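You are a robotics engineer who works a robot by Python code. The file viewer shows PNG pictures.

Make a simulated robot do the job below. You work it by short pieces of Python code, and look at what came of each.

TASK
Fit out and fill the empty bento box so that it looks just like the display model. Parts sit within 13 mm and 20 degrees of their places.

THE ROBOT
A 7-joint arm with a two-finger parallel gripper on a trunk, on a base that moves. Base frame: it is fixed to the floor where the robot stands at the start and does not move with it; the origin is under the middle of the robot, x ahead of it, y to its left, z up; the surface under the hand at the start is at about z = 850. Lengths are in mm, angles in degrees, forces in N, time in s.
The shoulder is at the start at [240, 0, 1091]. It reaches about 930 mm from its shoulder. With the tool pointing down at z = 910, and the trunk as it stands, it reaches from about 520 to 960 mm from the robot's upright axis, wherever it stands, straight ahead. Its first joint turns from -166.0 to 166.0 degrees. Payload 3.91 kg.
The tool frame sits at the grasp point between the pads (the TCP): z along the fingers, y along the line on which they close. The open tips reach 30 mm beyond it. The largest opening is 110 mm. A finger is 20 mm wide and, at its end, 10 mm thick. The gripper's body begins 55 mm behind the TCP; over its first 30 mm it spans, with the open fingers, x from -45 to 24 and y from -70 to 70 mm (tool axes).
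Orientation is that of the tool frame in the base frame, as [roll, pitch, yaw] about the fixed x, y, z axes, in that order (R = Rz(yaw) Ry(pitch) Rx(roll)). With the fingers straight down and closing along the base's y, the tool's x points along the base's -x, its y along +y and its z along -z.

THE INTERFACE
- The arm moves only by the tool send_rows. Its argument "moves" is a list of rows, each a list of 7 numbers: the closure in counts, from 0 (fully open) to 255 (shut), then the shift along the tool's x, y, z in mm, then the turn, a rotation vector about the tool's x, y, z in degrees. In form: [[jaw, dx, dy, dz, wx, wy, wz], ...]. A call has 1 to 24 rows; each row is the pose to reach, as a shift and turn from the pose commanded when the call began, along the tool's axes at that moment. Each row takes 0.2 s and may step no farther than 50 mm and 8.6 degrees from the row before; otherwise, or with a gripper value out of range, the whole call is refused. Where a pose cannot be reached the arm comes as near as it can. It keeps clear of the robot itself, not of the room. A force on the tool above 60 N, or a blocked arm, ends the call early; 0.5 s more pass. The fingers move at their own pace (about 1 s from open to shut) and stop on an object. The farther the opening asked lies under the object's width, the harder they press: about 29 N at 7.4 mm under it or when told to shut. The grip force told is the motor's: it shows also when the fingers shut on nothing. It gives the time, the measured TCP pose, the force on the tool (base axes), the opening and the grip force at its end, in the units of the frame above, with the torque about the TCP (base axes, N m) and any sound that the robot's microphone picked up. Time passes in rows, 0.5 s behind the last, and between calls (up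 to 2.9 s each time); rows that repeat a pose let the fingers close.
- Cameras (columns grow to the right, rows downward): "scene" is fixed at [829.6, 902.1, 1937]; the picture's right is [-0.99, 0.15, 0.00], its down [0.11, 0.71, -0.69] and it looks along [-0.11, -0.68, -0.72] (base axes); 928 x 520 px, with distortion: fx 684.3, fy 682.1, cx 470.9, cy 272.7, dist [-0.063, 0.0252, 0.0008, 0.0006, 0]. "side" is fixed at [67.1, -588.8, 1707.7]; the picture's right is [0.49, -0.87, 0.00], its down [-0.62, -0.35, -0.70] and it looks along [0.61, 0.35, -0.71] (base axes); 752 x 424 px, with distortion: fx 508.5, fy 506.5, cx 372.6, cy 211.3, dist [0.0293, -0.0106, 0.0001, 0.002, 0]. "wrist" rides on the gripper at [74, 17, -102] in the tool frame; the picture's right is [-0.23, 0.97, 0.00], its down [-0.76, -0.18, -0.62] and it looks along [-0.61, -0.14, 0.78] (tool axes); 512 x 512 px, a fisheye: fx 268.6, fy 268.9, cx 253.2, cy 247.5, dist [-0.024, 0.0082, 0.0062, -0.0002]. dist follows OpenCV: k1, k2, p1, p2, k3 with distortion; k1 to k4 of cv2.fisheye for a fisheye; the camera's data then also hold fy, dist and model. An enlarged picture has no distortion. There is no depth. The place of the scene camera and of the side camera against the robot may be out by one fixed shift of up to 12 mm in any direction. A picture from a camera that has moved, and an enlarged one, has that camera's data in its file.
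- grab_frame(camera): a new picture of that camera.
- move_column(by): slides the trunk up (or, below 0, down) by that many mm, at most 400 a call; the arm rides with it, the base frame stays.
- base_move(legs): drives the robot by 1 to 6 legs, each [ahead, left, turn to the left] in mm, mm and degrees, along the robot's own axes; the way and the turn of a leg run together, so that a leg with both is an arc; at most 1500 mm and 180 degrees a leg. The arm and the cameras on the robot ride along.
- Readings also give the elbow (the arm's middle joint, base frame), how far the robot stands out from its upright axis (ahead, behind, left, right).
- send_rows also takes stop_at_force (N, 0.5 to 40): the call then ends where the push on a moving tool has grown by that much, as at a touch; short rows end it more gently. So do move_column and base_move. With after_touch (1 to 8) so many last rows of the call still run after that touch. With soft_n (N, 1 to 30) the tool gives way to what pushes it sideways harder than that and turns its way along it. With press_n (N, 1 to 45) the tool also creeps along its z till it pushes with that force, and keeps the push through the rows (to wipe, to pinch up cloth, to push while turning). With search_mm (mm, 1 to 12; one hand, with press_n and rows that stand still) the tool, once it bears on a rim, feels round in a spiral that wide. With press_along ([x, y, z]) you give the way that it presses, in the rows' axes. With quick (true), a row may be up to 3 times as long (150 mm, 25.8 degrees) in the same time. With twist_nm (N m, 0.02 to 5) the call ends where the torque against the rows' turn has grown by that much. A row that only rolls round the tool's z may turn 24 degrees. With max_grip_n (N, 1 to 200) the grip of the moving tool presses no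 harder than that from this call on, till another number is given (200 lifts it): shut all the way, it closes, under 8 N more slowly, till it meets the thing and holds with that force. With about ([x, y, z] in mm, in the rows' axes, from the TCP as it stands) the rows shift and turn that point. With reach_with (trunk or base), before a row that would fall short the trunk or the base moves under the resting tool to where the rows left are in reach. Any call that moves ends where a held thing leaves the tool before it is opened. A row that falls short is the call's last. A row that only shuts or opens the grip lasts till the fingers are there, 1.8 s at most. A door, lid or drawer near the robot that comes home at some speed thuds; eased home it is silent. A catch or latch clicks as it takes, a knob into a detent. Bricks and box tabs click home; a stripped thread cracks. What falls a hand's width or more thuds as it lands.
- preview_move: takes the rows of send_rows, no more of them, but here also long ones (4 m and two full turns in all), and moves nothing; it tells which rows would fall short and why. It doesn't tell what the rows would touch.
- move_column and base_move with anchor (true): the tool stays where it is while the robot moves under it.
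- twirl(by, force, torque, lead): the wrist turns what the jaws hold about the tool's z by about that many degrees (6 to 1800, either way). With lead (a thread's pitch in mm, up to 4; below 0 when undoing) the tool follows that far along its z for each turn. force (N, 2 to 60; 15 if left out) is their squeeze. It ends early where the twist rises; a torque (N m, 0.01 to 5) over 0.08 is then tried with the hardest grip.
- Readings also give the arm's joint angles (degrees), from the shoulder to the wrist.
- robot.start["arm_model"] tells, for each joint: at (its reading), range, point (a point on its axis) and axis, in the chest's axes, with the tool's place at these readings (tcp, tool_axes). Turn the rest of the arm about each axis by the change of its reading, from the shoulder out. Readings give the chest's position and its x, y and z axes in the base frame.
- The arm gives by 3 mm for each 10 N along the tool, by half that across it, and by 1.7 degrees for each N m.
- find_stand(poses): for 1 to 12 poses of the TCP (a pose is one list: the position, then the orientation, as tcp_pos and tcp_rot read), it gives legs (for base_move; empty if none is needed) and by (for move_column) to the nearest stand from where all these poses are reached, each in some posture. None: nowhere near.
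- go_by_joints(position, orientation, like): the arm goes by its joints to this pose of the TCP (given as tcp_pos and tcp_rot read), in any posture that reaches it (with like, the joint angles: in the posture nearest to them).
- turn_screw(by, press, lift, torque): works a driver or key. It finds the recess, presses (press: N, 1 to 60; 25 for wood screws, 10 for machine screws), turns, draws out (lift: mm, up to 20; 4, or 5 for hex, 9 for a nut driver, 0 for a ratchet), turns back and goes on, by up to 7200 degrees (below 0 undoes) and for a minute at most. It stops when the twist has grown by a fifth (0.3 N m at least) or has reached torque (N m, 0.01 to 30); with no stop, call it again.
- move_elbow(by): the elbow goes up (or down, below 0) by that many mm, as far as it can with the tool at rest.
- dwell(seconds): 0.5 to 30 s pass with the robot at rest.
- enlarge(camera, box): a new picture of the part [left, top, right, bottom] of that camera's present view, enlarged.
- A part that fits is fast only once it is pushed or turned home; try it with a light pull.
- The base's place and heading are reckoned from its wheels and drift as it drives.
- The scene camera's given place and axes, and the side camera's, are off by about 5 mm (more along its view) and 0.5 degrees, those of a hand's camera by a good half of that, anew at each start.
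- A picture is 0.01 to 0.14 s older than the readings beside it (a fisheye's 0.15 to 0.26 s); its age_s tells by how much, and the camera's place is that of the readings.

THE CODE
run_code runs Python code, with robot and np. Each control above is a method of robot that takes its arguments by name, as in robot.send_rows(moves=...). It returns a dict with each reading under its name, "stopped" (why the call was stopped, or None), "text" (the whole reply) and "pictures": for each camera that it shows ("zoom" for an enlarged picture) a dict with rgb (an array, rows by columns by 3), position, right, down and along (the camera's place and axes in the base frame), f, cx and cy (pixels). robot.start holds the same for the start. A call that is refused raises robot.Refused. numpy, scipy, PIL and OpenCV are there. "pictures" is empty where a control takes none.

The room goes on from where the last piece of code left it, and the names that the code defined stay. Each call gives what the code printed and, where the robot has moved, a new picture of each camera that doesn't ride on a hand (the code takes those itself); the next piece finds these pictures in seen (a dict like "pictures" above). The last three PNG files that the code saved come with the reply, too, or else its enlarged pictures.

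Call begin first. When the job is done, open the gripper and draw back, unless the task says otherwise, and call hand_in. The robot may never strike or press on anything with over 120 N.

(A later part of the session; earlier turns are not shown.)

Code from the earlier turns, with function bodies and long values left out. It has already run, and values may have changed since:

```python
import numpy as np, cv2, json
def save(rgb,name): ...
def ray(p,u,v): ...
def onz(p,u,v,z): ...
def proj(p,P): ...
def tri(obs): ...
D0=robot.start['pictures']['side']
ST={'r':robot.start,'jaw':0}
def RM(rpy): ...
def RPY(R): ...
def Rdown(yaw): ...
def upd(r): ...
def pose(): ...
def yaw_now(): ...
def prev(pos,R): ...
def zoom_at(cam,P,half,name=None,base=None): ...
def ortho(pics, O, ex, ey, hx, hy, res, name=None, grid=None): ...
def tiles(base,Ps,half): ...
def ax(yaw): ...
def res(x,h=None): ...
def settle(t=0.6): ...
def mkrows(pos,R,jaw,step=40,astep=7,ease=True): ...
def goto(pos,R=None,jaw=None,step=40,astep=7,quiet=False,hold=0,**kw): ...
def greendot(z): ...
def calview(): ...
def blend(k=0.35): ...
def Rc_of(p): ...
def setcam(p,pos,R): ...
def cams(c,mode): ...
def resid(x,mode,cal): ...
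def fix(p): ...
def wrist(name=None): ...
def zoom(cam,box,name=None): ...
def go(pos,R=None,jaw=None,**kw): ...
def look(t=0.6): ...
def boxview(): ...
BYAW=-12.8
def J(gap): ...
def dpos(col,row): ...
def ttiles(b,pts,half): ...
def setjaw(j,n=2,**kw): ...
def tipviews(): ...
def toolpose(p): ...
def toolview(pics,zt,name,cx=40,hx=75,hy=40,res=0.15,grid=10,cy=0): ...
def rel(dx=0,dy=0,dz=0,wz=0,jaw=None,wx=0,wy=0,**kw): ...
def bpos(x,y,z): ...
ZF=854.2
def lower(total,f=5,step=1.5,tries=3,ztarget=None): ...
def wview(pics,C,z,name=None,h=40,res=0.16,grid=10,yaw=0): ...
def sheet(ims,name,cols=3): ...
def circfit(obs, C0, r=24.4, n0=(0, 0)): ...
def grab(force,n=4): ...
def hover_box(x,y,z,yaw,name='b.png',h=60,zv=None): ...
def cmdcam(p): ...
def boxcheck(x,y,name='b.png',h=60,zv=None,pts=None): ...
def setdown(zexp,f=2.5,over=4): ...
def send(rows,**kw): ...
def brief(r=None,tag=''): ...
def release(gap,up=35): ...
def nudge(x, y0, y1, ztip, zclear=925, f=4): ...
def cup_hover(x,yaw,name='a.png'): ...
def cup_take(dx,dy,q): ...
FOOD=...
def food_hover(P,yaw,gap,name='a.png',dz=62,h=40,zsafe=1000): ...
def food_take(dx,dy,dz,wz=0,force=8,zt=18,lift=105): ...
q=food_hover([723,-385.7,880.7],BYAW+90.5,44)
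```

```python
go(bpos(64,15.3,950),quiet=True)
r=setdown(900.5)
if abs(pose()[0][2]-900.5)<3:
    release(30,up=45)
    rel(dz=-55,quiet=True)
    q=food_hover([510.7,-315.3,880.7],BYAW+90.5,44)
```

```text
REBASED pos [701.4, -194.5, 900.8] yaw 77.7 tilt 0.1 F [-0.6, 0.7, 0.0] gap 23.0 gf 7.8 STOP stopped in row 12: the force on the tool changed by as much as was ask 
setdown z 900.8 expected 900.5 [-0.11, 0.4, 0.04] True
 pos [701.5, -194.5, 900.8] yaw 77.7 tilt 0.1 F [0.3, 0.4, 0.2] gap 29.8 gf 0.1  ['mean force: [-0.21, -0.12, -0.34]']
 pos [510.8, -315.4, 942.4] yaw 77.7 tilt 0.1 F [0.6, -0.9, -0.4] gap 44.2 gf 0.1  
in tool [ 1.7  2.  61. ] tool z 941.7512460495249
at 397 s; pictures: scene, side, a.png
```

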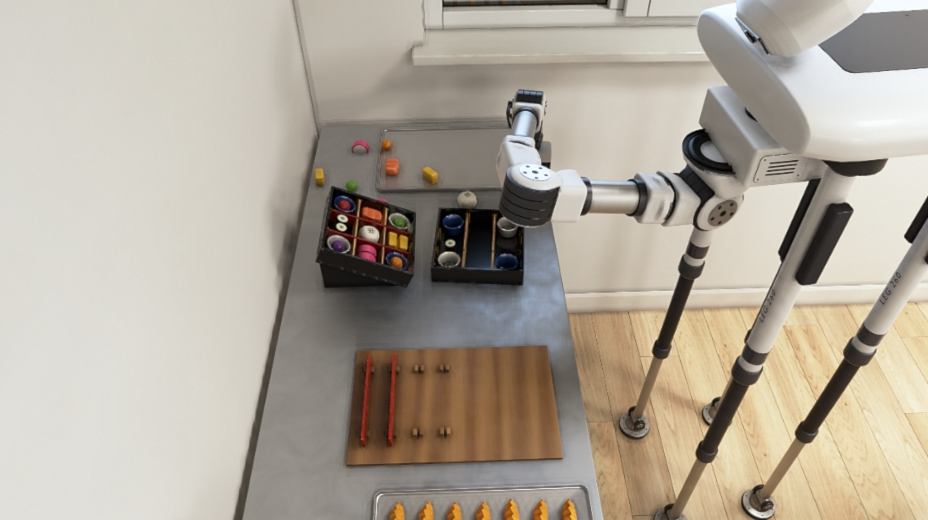

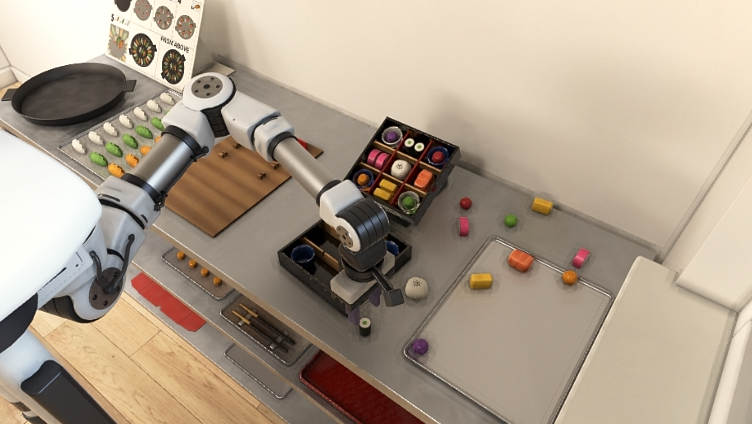

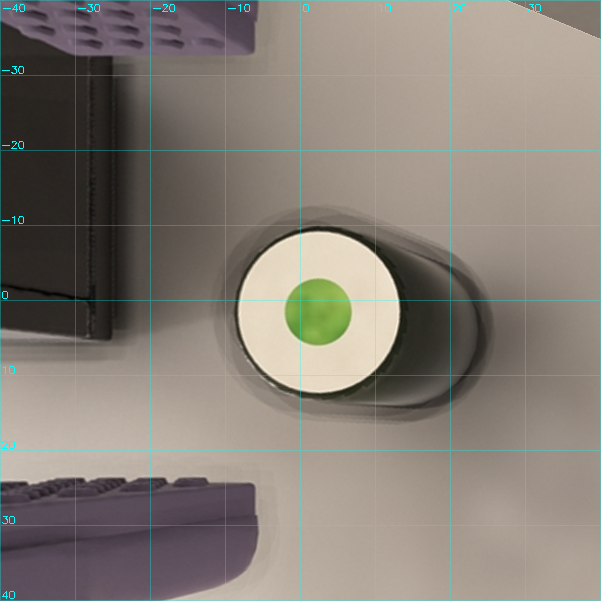

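```python
if food_take(2.6,1.5,q[2]-13,zt=13):
    V=hover_box(63.8,-13.3,950,BYAW+90.5); brief()
```

```text
pos [509.2, -318.3, 893.7] yaw 77.7 tilt 0.1 F [-0.1, 0.3, -0.5] gap 44.2 gf 0.1  
 pos [509.3, -318.3, 893.6] yaw 77.8 tilt 0.1 F [1.0, -0.2, 0.2] gap 23.1 gf 6.5  ['mean force: [0.36, 0.26, 0.27]']
 pos [509.0, -318.3, 999.1] yaw 77.7 tilt 0.1 F [-0.2, 1.0, -0.8] gap 23.1 gf 6.9  ['mean force: [0.09, 0.01, -0.27]']
 pos [696.6, -223.5, 950.7] yaw 77.7 tilt 0.1 F [0.3, -0.8, 0.2] gap 23.1 gf 6.8  ['mean force: [0.18, -0.02, 0.09]']
at 411 s; pictures: scene, side, a.png, b.png
```

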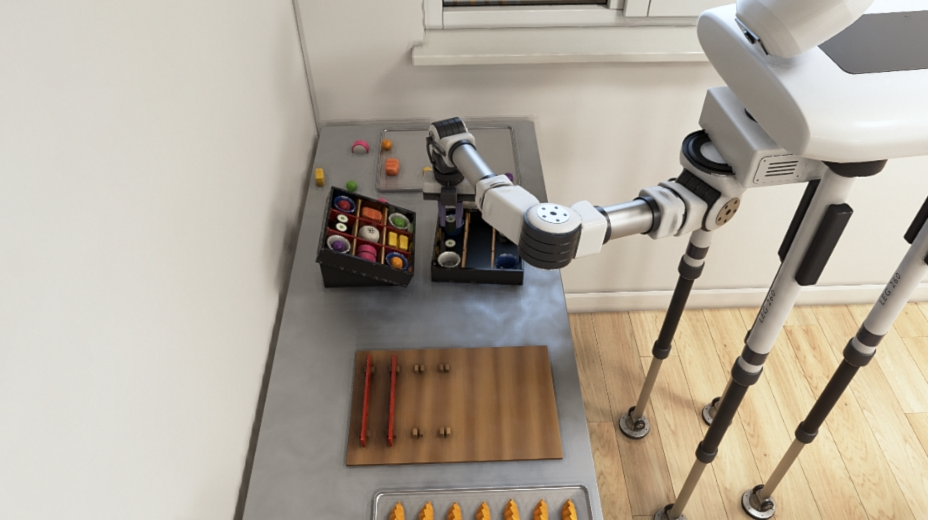

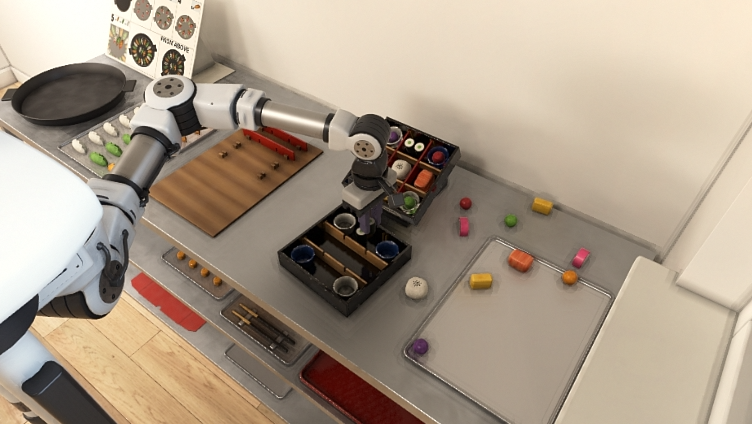

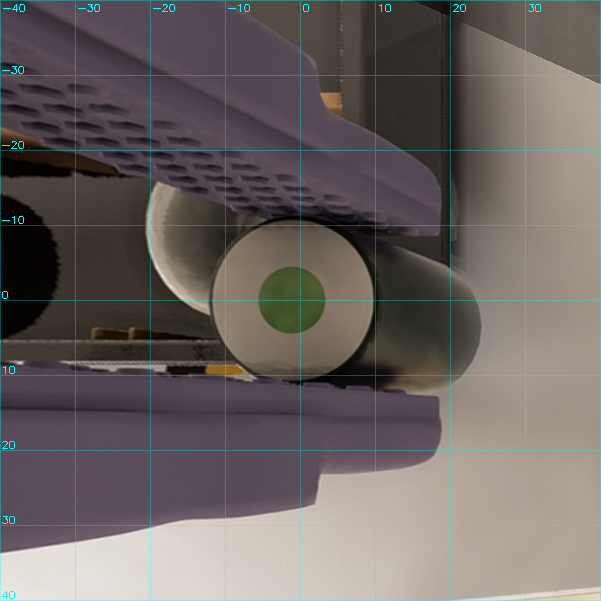

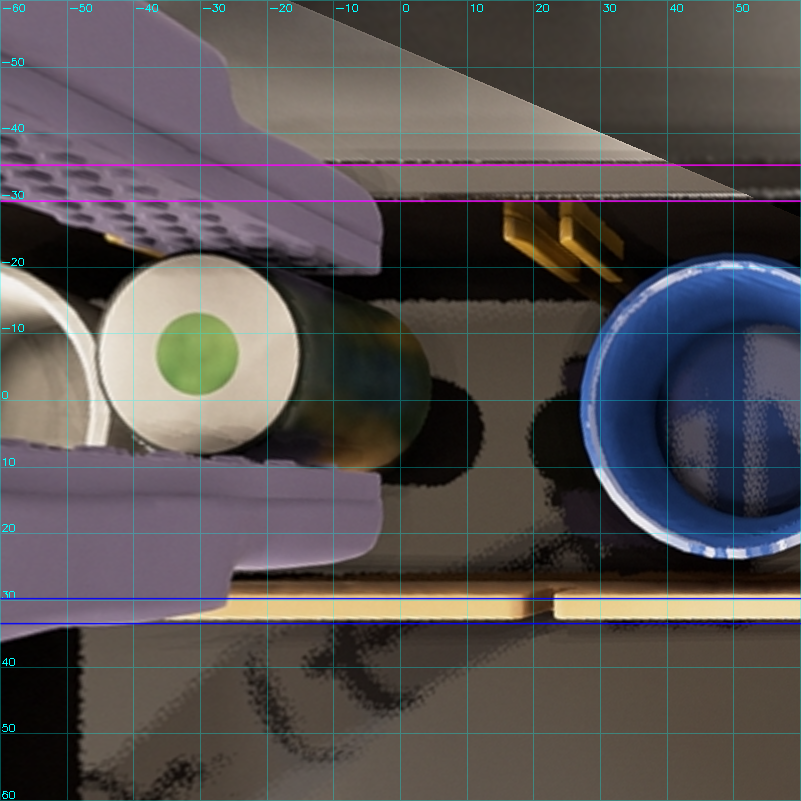

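```python
go(bpos(64,-14.3,950),quiet=True)
r=setdown(899.6)
if abs(pose()[0][2]-899.6)<3:
    release(30,up=45)
    rel(dz=-20,jaw=J(70),quiet=True)
    V=boxcheck(63,0,'b.png',h=45,zv=ZF+32,pts=[bpos(63,0,ZF+30)])
    rel(dz=-35,quiet=True)
    q=food_hover([525,-430,864],BYAW+90.5,50,dz=75)
    zoom_at('side',[525,-430,864],16,'c.png')
```

```text
REBASED pos [695.0, -222.4, 899.6] yaw 77.7 tilt 0.1 F [0.4, -0.2, -0.5] gap 23.1 gf 7.3 STOP stopped in row 13: the force on the tool changed by as much as was ask 
setdown z 899.6 expected 899.6 [0.1, -0.42, 0.31] True
 pos [695.0, -222.4, 899.6] yaw 77.7 tilt 0.1 F [0.8, -0.3, -0.3] gap 30.2 gf 0.1  ['mean force: [-0.12, -0.02, -0.26]']
 pos [525.6, -429.0, 940.2] yaw 78.0 tilt 0.1 F [0.6, -0.4, 0.7] gap 49.9 gf 0.1  
in tool [ 0.7  0.1 75. ] tool z 939.0260193560039
at 429 s; pictures: scene, side, b.png, a.png, c.png
```

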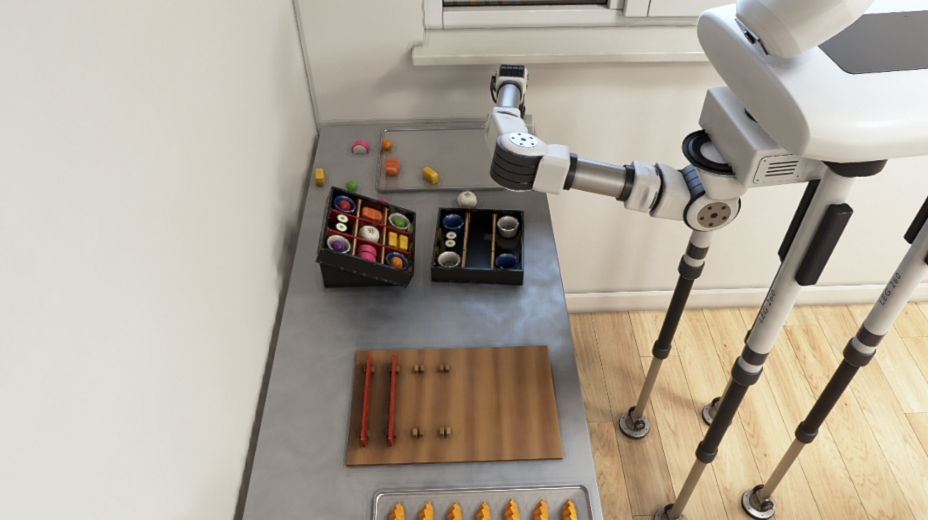

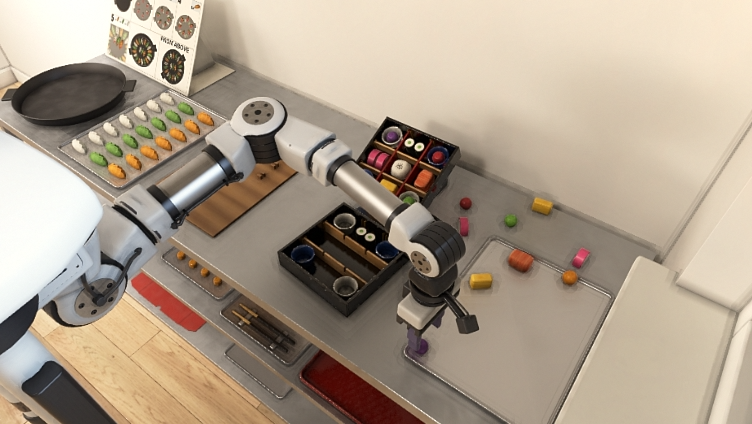

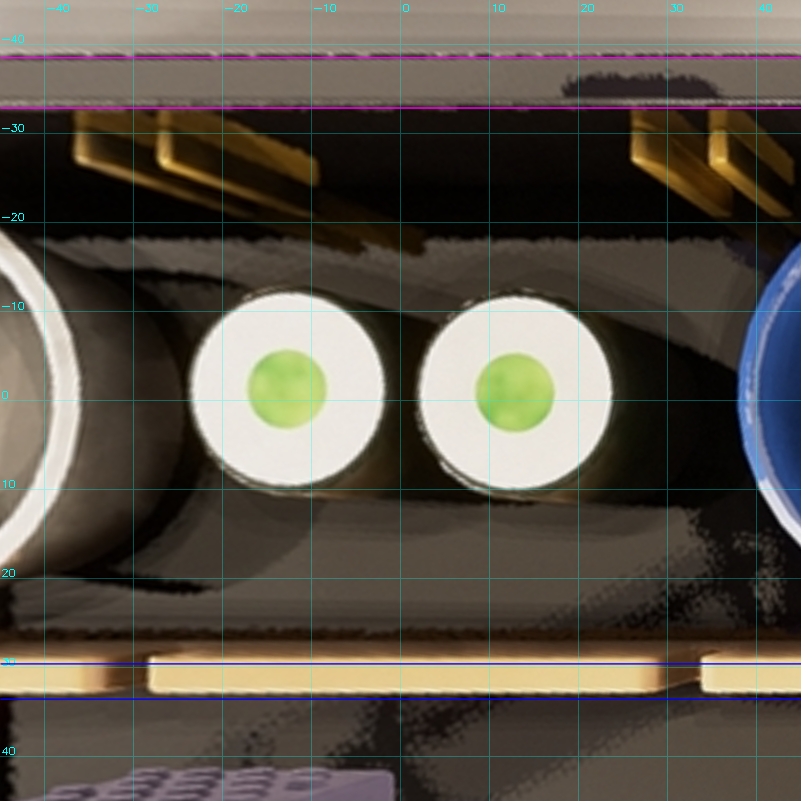

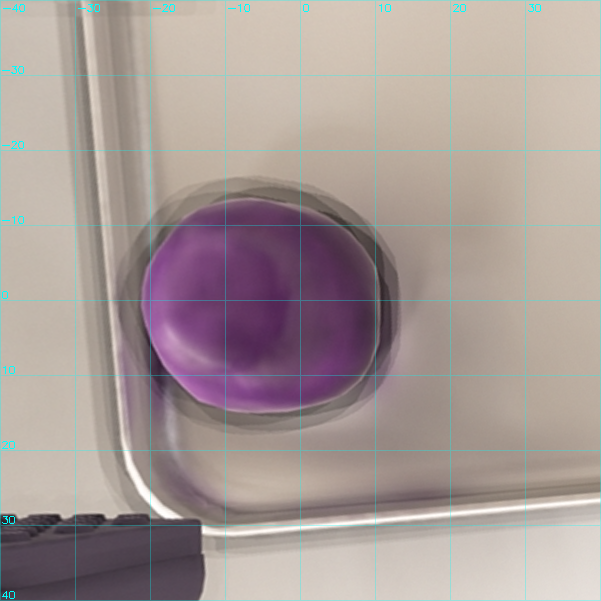

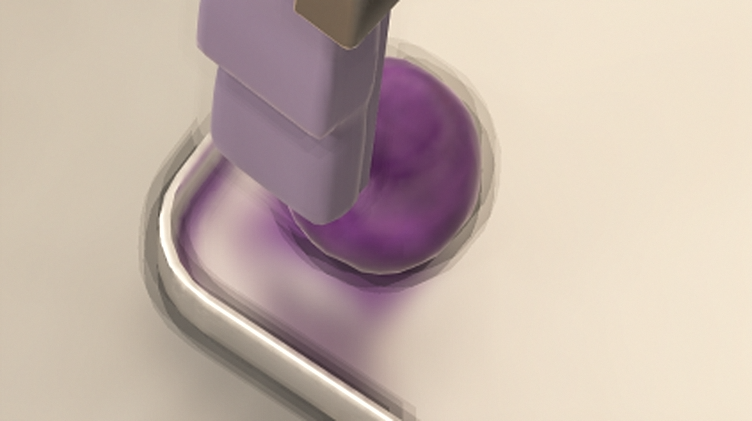

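```python
HUE={'purple':(128,160),'green':(30,60),'orange':(8,24),'red':(170,186),'egg':(17,32),'salmon':(3,16),'kama':(155,176)}
def segment(z,col,P,smin=110):
    hsv=cv2.cvtColor(np.ascontiguousarray(z['rgb']).astype(np.uint8),cv2.COLOR_RGB2HSV).astype(int); a,b=HUE[col]
    h=hsv[...,0]; m=(((h>=a)&(h<=b))|((h+180>=a)&(h+180<=b)))&(hsv[...,1]>smin)&(hsv[...,2]>35)
    m=cv2.morphologyEx(m.astype(np.uint8),cv2.MORPH_OPEN,np.ones((5,5)))
    n,lab,st,cen=cv2.connectedComponentsWithStats(m); uv=proj(z,P)[0]
    c=[(np.hypot(*(cen[i]-uv)),i) for i in range(1,n) if st[i,4]>800]
    i=min(c)[1]; cnt=max(cv2.findContours((lab==i).astype(np.uint8),cv2.RETR_EXTERNAL,cv2.CHAIN_APPROX_NONE)[0],key=len)
    return cv2.convexHull(cnt)
def ballray(z,col,P,smin=110):
    hull=segment(z,col,P,smin); m=np.zeros(z['rgb'].shape[:2],np.uint8); cv2.fillConvexPoly(m,hull,1)
    v,u=np.nonzero(m); d=np.stack([(u-z['cx'])/z['f'],(v-z['cy'])/z['f'],np.ones(len(u))],1); n=np.linalg.norm(d,axis=1)
    w=1/n**3/z['f']**2; c=((d/n[:,None])*w[:,None]).sum(0); ang=np.arccos(1-w.sum()/2/np.pi)
    im=np.ascontiguousarray(z['rgb']).astype(np.uint8).copy(); cv2.polylines(im,[hull],True,(0,255,255),1)
    return (z,c[0]/c[2]*z['f']+z['cx'],c[1]/c[2]*z['f']+z['cy']),ang,cv2.resize(im,(400,400))
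def balltri(zs,col,P,name='b.png',smin=110):
    o=[ballray(z,col,P,smin) for z in zs]; X,e=tri([a[0] for a in o])
    print(col,X,e,'radii',[round(float(np.sin(a[1])*np.linalg.norm(X-a[0][0]['position'])),1) for a in o])
    if name: sheet([a[2] for a in o],name,cols=len(o))
    return X
zA=ST['V'][1]
go([535,-425,940],-12); b=look(); zB=zoom_at('wrist',[526,-425,864],60,base=b)
go([526,-445,940],160); b=look(); zC=zoom_at('wrist',[526,-425,864],60,base=b)
XP=balltri([zA,zB,zC],'purple',[526,-425,864])
```

```text
pos [534.3, -426.3, 939.3] yaw -12.1 tilt 0.1 F [0.2, 0.0, 0.4] gap 49.9 gf 0.1  
 pos [525.7, -445.2, 939.3] yaw 159.9 tilt 0.3 F [0.5, 0.4, 0.1] gap 49.9 gf 0.1  
purple [ 526.2 -422.7  863.5] [1.6, 3.4, 3.0] radii [6.2, 11.7, 6.3]
at 440 s; pictures: scene, side, b.png
```

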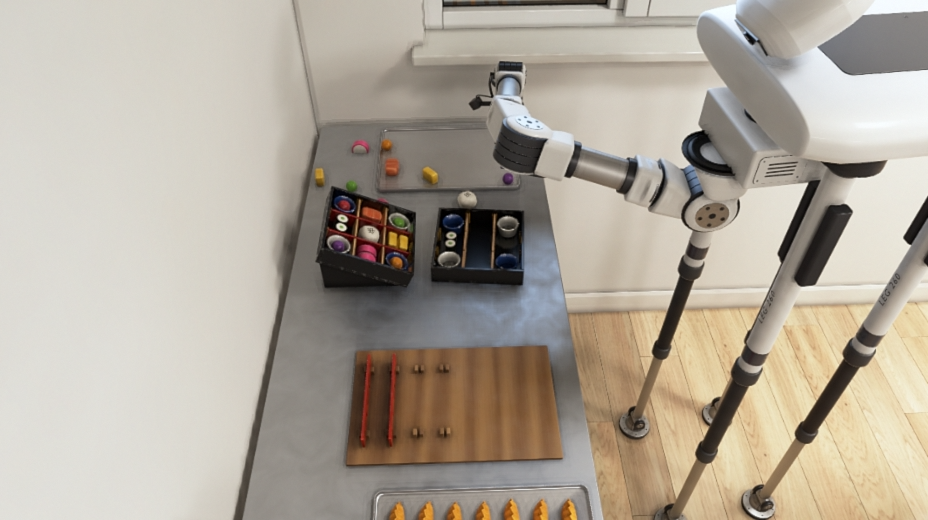

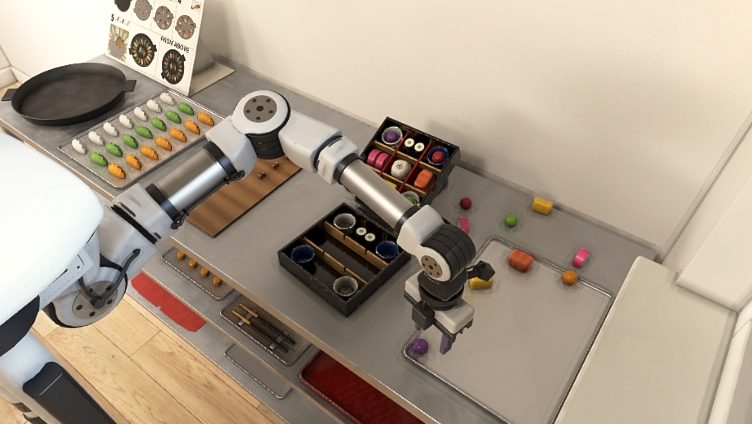

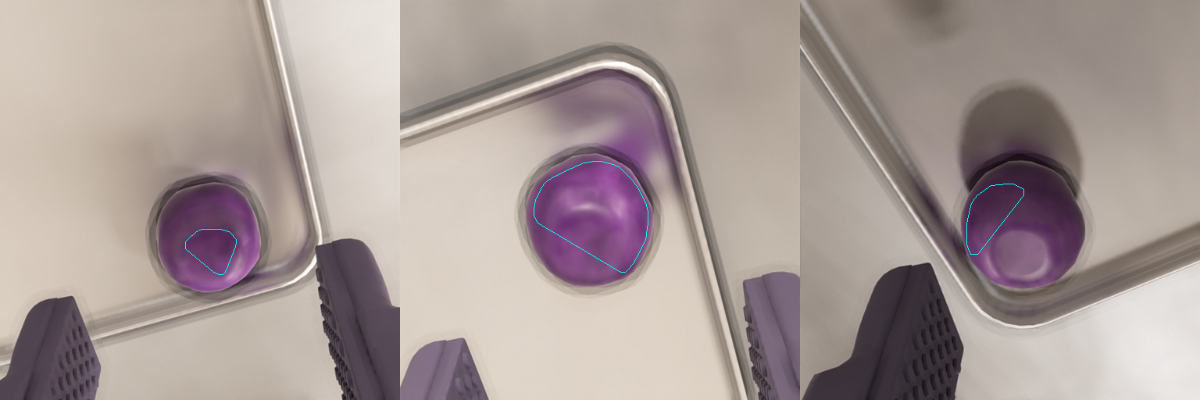

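```python
XP,e=tri([(zA,209.5*1.28,237*1.28),(zB,189.5*1.28,220*1.28),(zC,223.5*1.28,225*1.28)]); print(XP,e)
print('dia',[round(w*1.28/z['f']*np.dot(XP-z['position'],z['along']),1) for w,z in ((102,zA),(123,zB),(121,zC))])
go([XP[0],XP[1],935],BYAW+90.5,jaw=J(38))
b=look(); Pt,Rt=toolpose(b); q=Rt.T@(XP-Pt); print(q)
V=[b]+ttiles(b,[q],70); toolview(V,q[2],'a.png',cx=0,hx=40,hy=40,res=40/300.)
```

```text
[ 523.8 -427.   867.6] [0.7, 0.2, 0.7]
dia [np.float64(27.3), np.float64(27.5), np.float64(28.1)]
 pos [523.7, -426.3, 934.3] yaw 77.6 tilt 0.2 F [-0.7, -0.2, -0.3] gap 38.1 gf 0.1  
[ 1.2 -0.1 67.5]
at 444 s; pictures: scene, side, a.png
```

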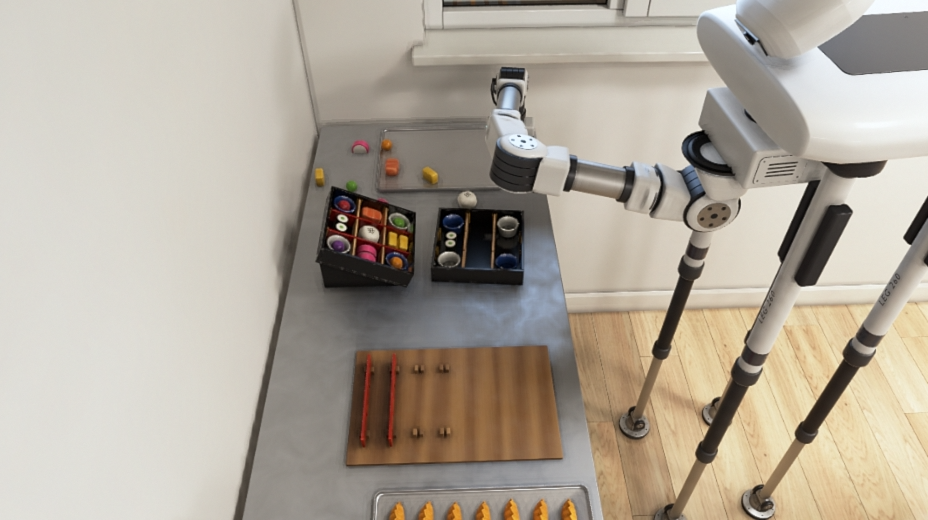

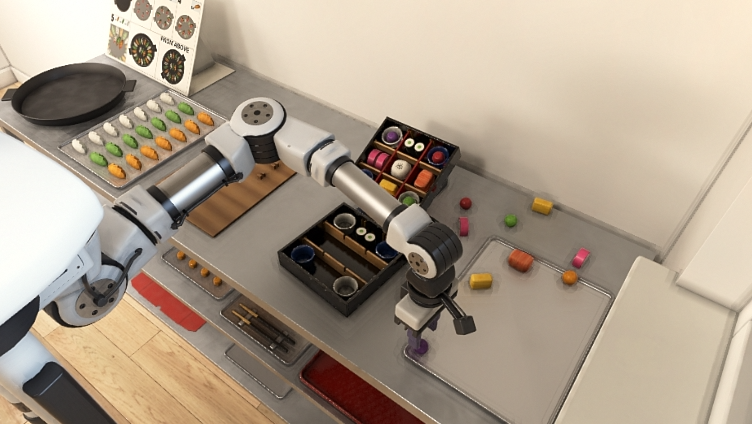

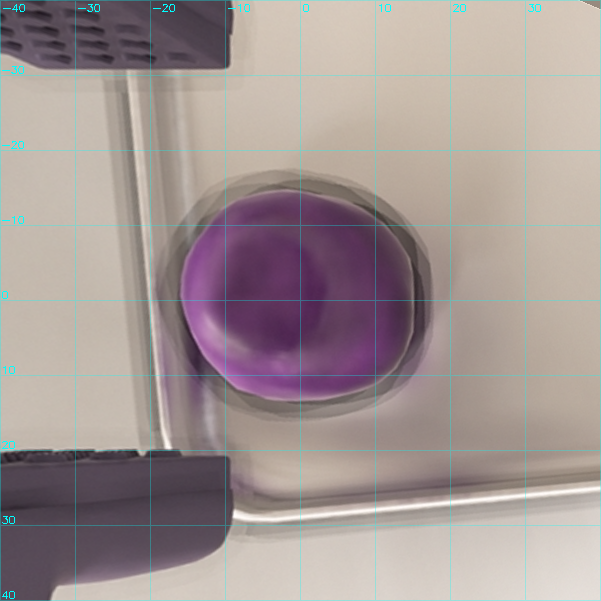

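```python
if food_take(-0.2,-0.5,q[2]-27,zt=27,force=7):
    V=hover_box(63.8,62.7,945,BYAW+90.5); brief()
```

```text
pos [524.3, -427.4, 895.5] yaw 77.6 tilt 0.2 F [-0.2, -0.6, -0.1] gap 38.1 gf 0.0  
 pos [524.3, -427.5, 895.3] yaw 77.6 tilt 0.2 F [0.0, -0.3, 0.1] gap 26.6 gf 7.9  ['mean force: [-0.32, -0.01, 0.03]']
 pos [524.3, -426.5, 1000.0] yaw 77.7 tilt 0.2 F [-0.5, -0.1, -0.5] gap 26.6 gf 6.9  ['mean force: [-0.13, 0.08, 0.17]']
 pos [710.8, -147.5, 944.0] yaw 77.7 tilt 0.1 F [-0.2, 0.6, -0.6] gap 26.6 gf 7.1  ['mean force: [0.13, -0.03, -0.08]']
at 459 s; pictures: scene, side, a.png, b.png
```

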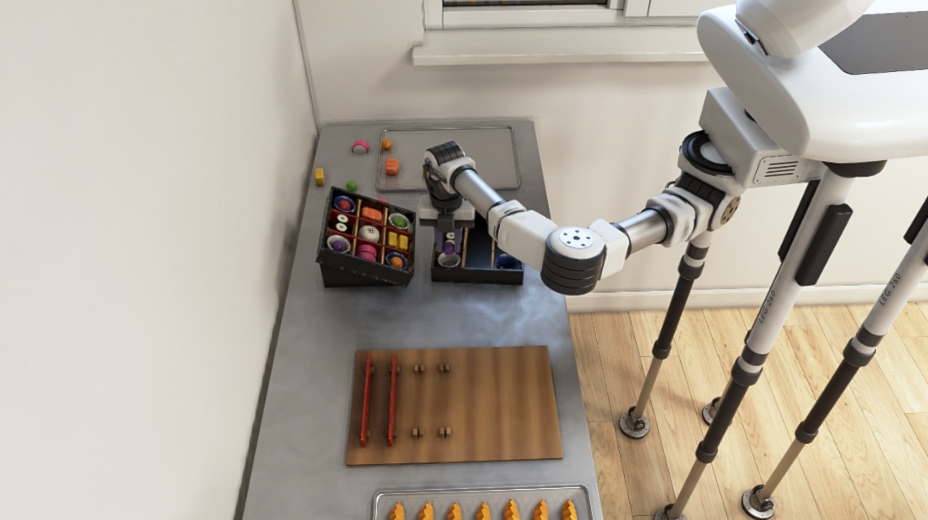

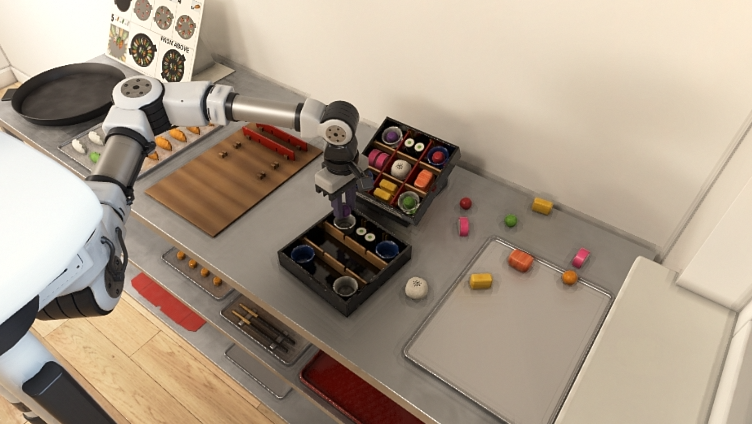

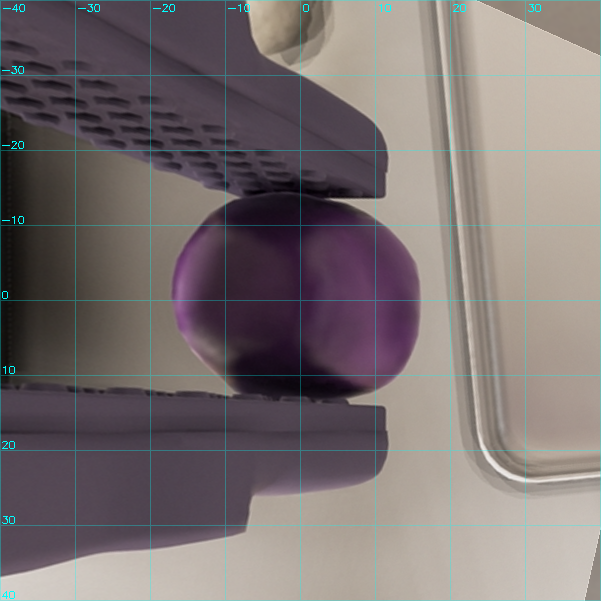

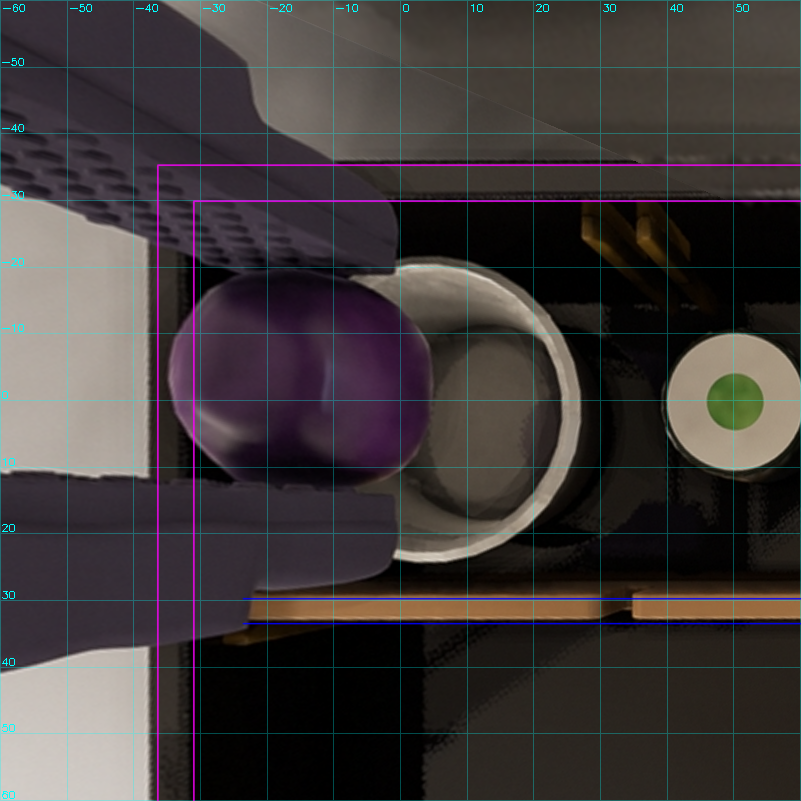

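```python
def ball_in(x,y):
    go(bpos(x,y,945),quiet=True)
    r=rel(dz=945-919,step=5,stop_at_force=3,quiet=True)
    if r['stopped']: return False
    r=rel(dz=919-911.5,step=0.8,stop_at_force=1.5,quiet=True); settle(0.5); brief()
    if r['stopped']: rel(dz=-0.8,quiet=True)
    b=wrist(); V=[b]+ttiles(b,[[0,0,25]],80); toolview(V,30,'a.png',cx=0,hx=40,hy=40,res=40/300.)
    setjaw(J(31.5),4); brief()
    rel(dz=-45,step=8,quiet=True); setjaw(J(60)); 
    boxcheck(x,y,'b.png',h=45,zv=ZF+28.5,pts=[bpos(x,y,ZF+28)]); return True
ball_in(63.6,63.5)
zoom_at('side',bpos(63,63,ZF+25),16,'c.png')
```

```text
REBASED pos [712.6, -148.5, 915.3] yaw 77.7 tilt 0.1 F [-0.3, 0.4, 0.2] gap 26.6 gf 7.1 STOP stopped in row 11: the force on the tool changed by as much as was ask 
 pos [712.6, -148.5, 915.3] yaw 77.7 tilt 0.1 F [0.0, -0.6, 0.3] gap 26.6 gf 7.2  ['mean force: [0.02, -0.31, 0.42]']
 pos [712.3, -147.6, 914.7] yaw 77.7 tilt 0.1 F [-0.5, 0.1, 0.7] gap 31.9 gf 0.1  ['mean force: [-0.05, -0.09, 0.01]']
at 470 s; pictures: scene, side, a.png, b.png, c.png
```

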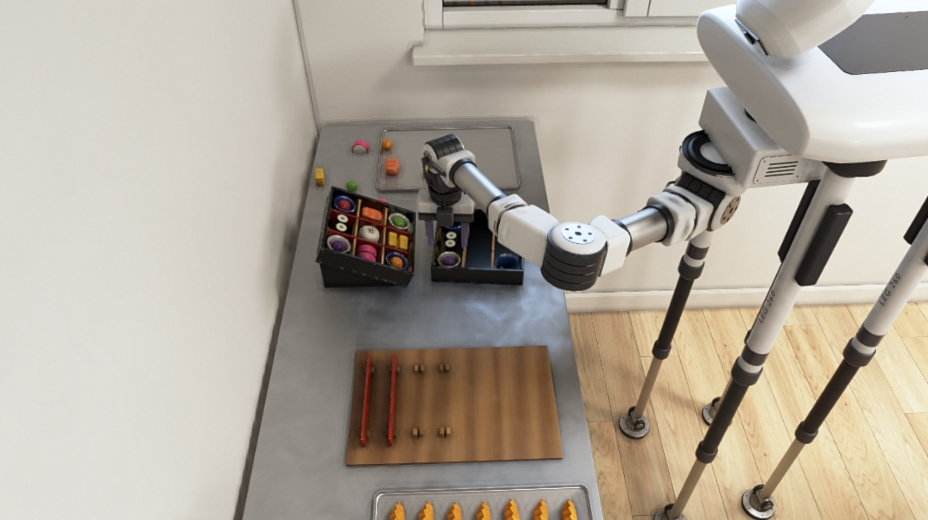

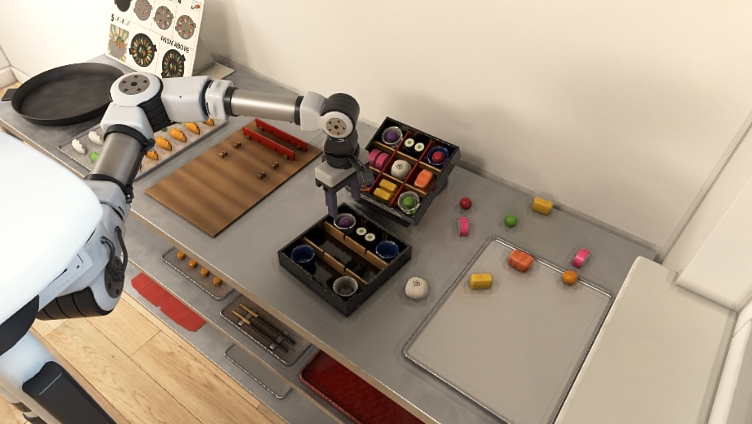

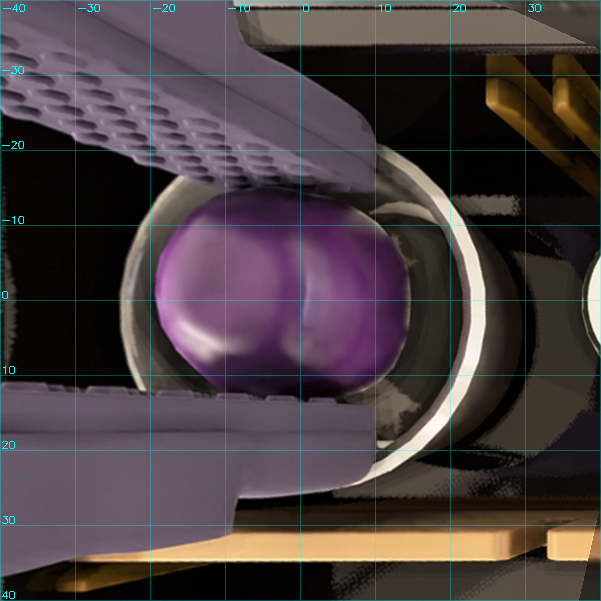

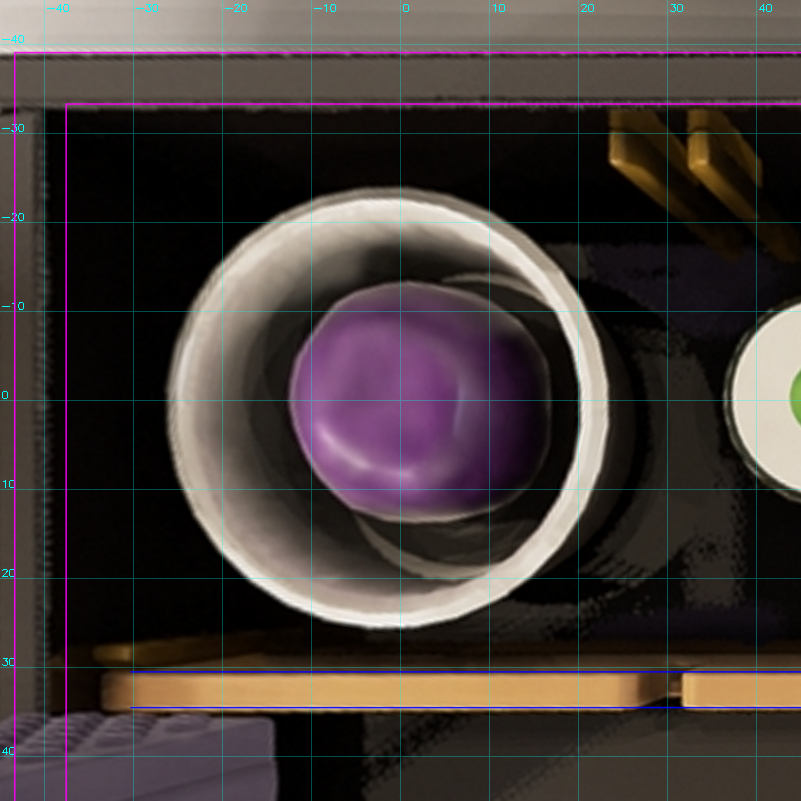

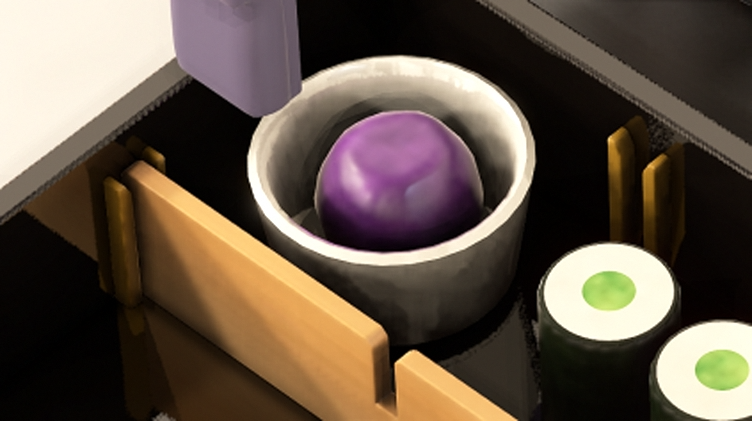

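```python
rel(dz=-50,quiet=True)
go([760,-480,1010],0,jaw=0); b=look(); save(b['rgb'],'c.png')
EV1={k:zoom_at('wrist',FOOD[k],45,base=b) for k in ('egg1','salmon','orange')}; print(b['position'])
go([720,-490,1010],100); b=look()
EV2={k:zoom_at('wrist',FOOD[k],45,base=b) for k in ('egg1','salmon')}; print(b['position'])
sheet([wview(V[k],FOOD[k],880,res=0.16) for V in (EV1,EV2) for k in ('egg1','salmon')],'a.png',cols=2)
```

```text
pos [760.5, -479.8, 1009.9] yaw 0.0 tilt 0.1 F [0.4, -1.4, -0.1] gap 109.9 gf 0.0  
[ 687.6 -462.3 1106.8]
 pos [719.1, -489.1, 1009.8] yaw 100.0 tilt 0.0 F [0.2, 0.2, 0.0] gap 109.9 gf 0.1  
[ 716.7 -565.8 1105.4]
at 479 s; pictures: scene, side, c.png, a.png
```

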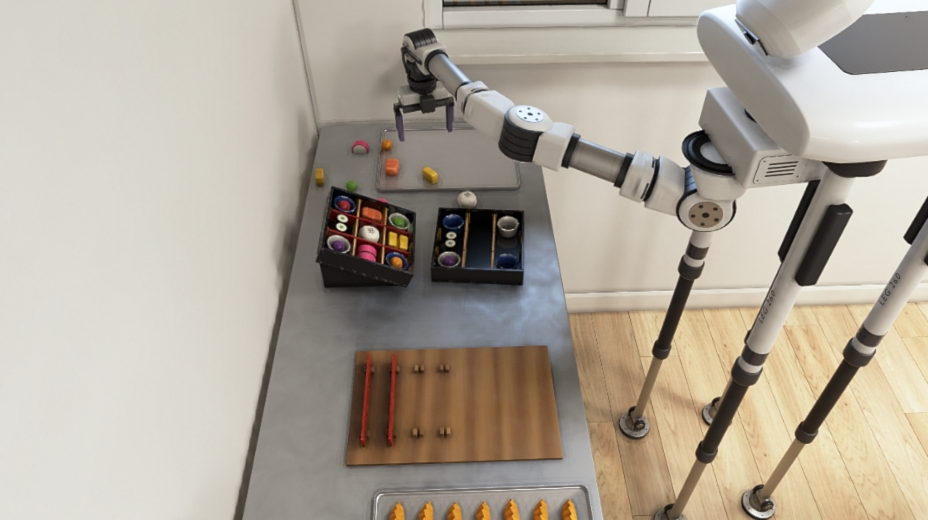

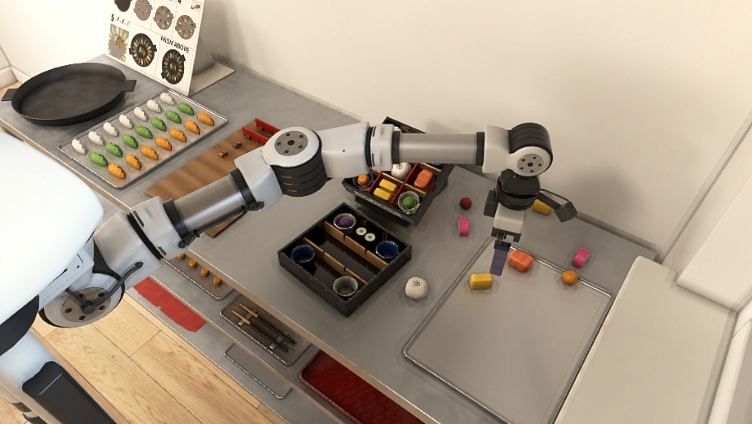

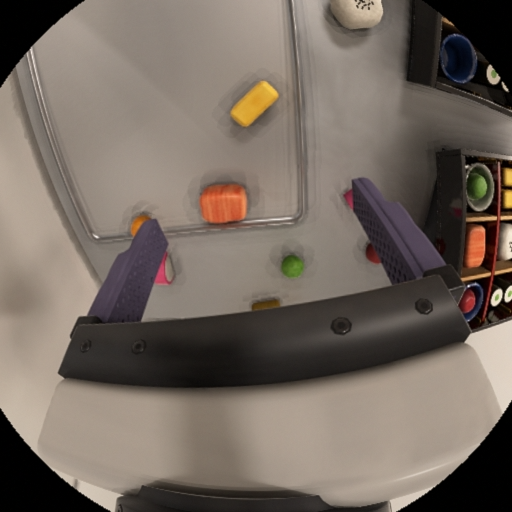

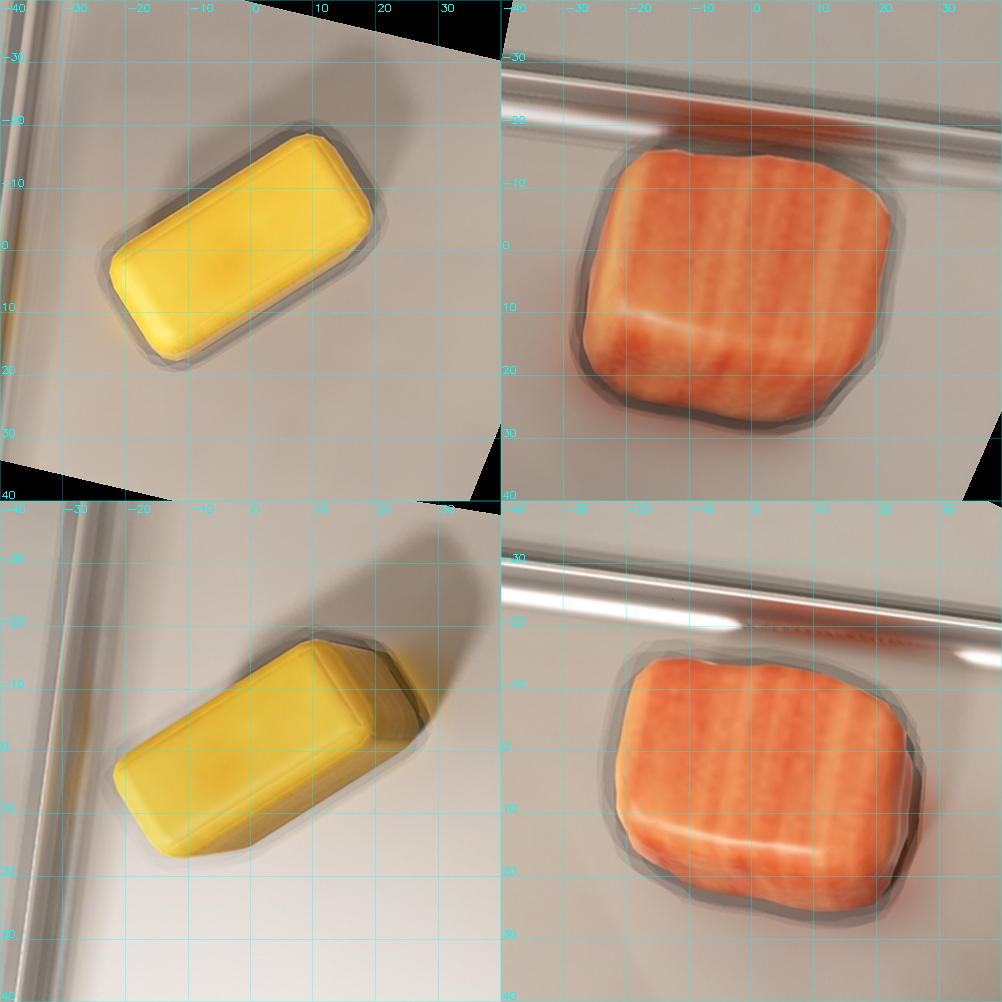

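```python
q=food_hover([717.6,-468.6,879],34.5,58)
```

```text
pos [717.2, -469.4, 941.7] yaw 34.4 tilt 0.2 F [-0.3, 0.3, 0.0] gap 59.1 gf 0.1  
in tool [ 2.7  1.2 61.9] tool z 940.9049342130554
at 484 s; pictures: scene, side, a.png
```

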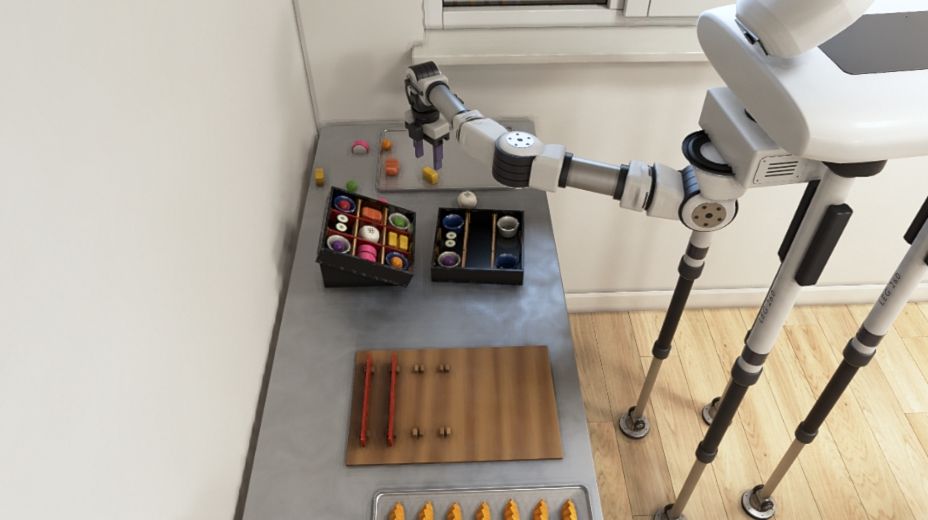

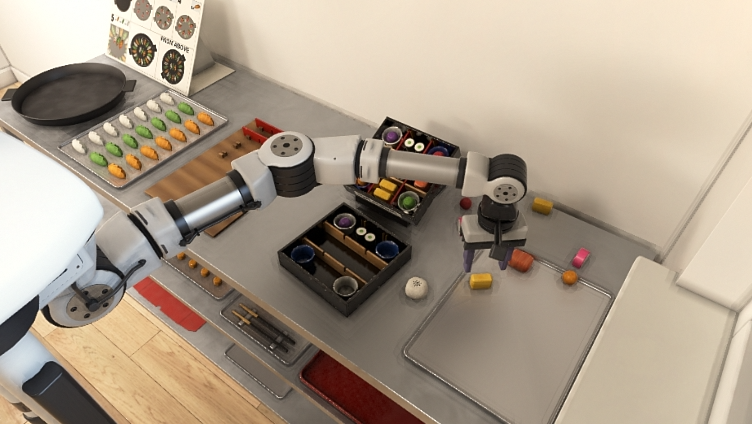

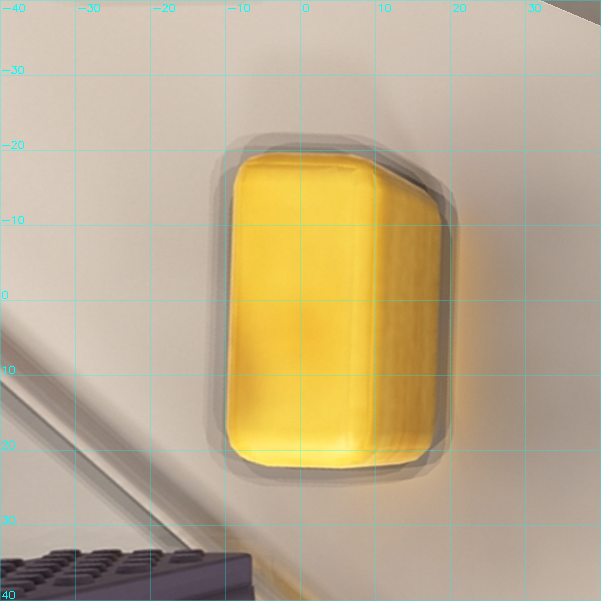

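```python
setjaw(J(52))
if food_take(0.3,1.2,q[2]-15,wz=1.2,zt=15,force=8):
    V=hover_box(-51,0.5,950,BYAW+0.5); brief()
```

```text
pos [717.0, -468.6, 894.1] yaw 33.4 tilt 0.2 F [-0.4, 0.4, -0.1] gap 52.8 gf 0.0  
 pos [717.1, -468.6, 894.0] yaw 33.4 tilt 0.2 F [-0.2, 0.5, -0.1] gap 41.5 gf 6.9  ['mean force: [-0.37, 0.01, 0.13]']
 pos [716.6, -467.9, 998.4] yaw 33.4 tilt 0.2 F [0.2, 0.6, -0.2] gap 41.5 gf 7.6  ['mean force: [0.16, 0.02, -0.01]']
 pos [585.9, -183.9, 950.8] yaw -12.1 tilt 0.3 F [0.9, -0.1, -0.2] gap 41.5 gf 7.0  ['mean force: [-0.18, -0.03, -0.18]']
at 500 s; pictures: scene, side, a.png, b.png
```

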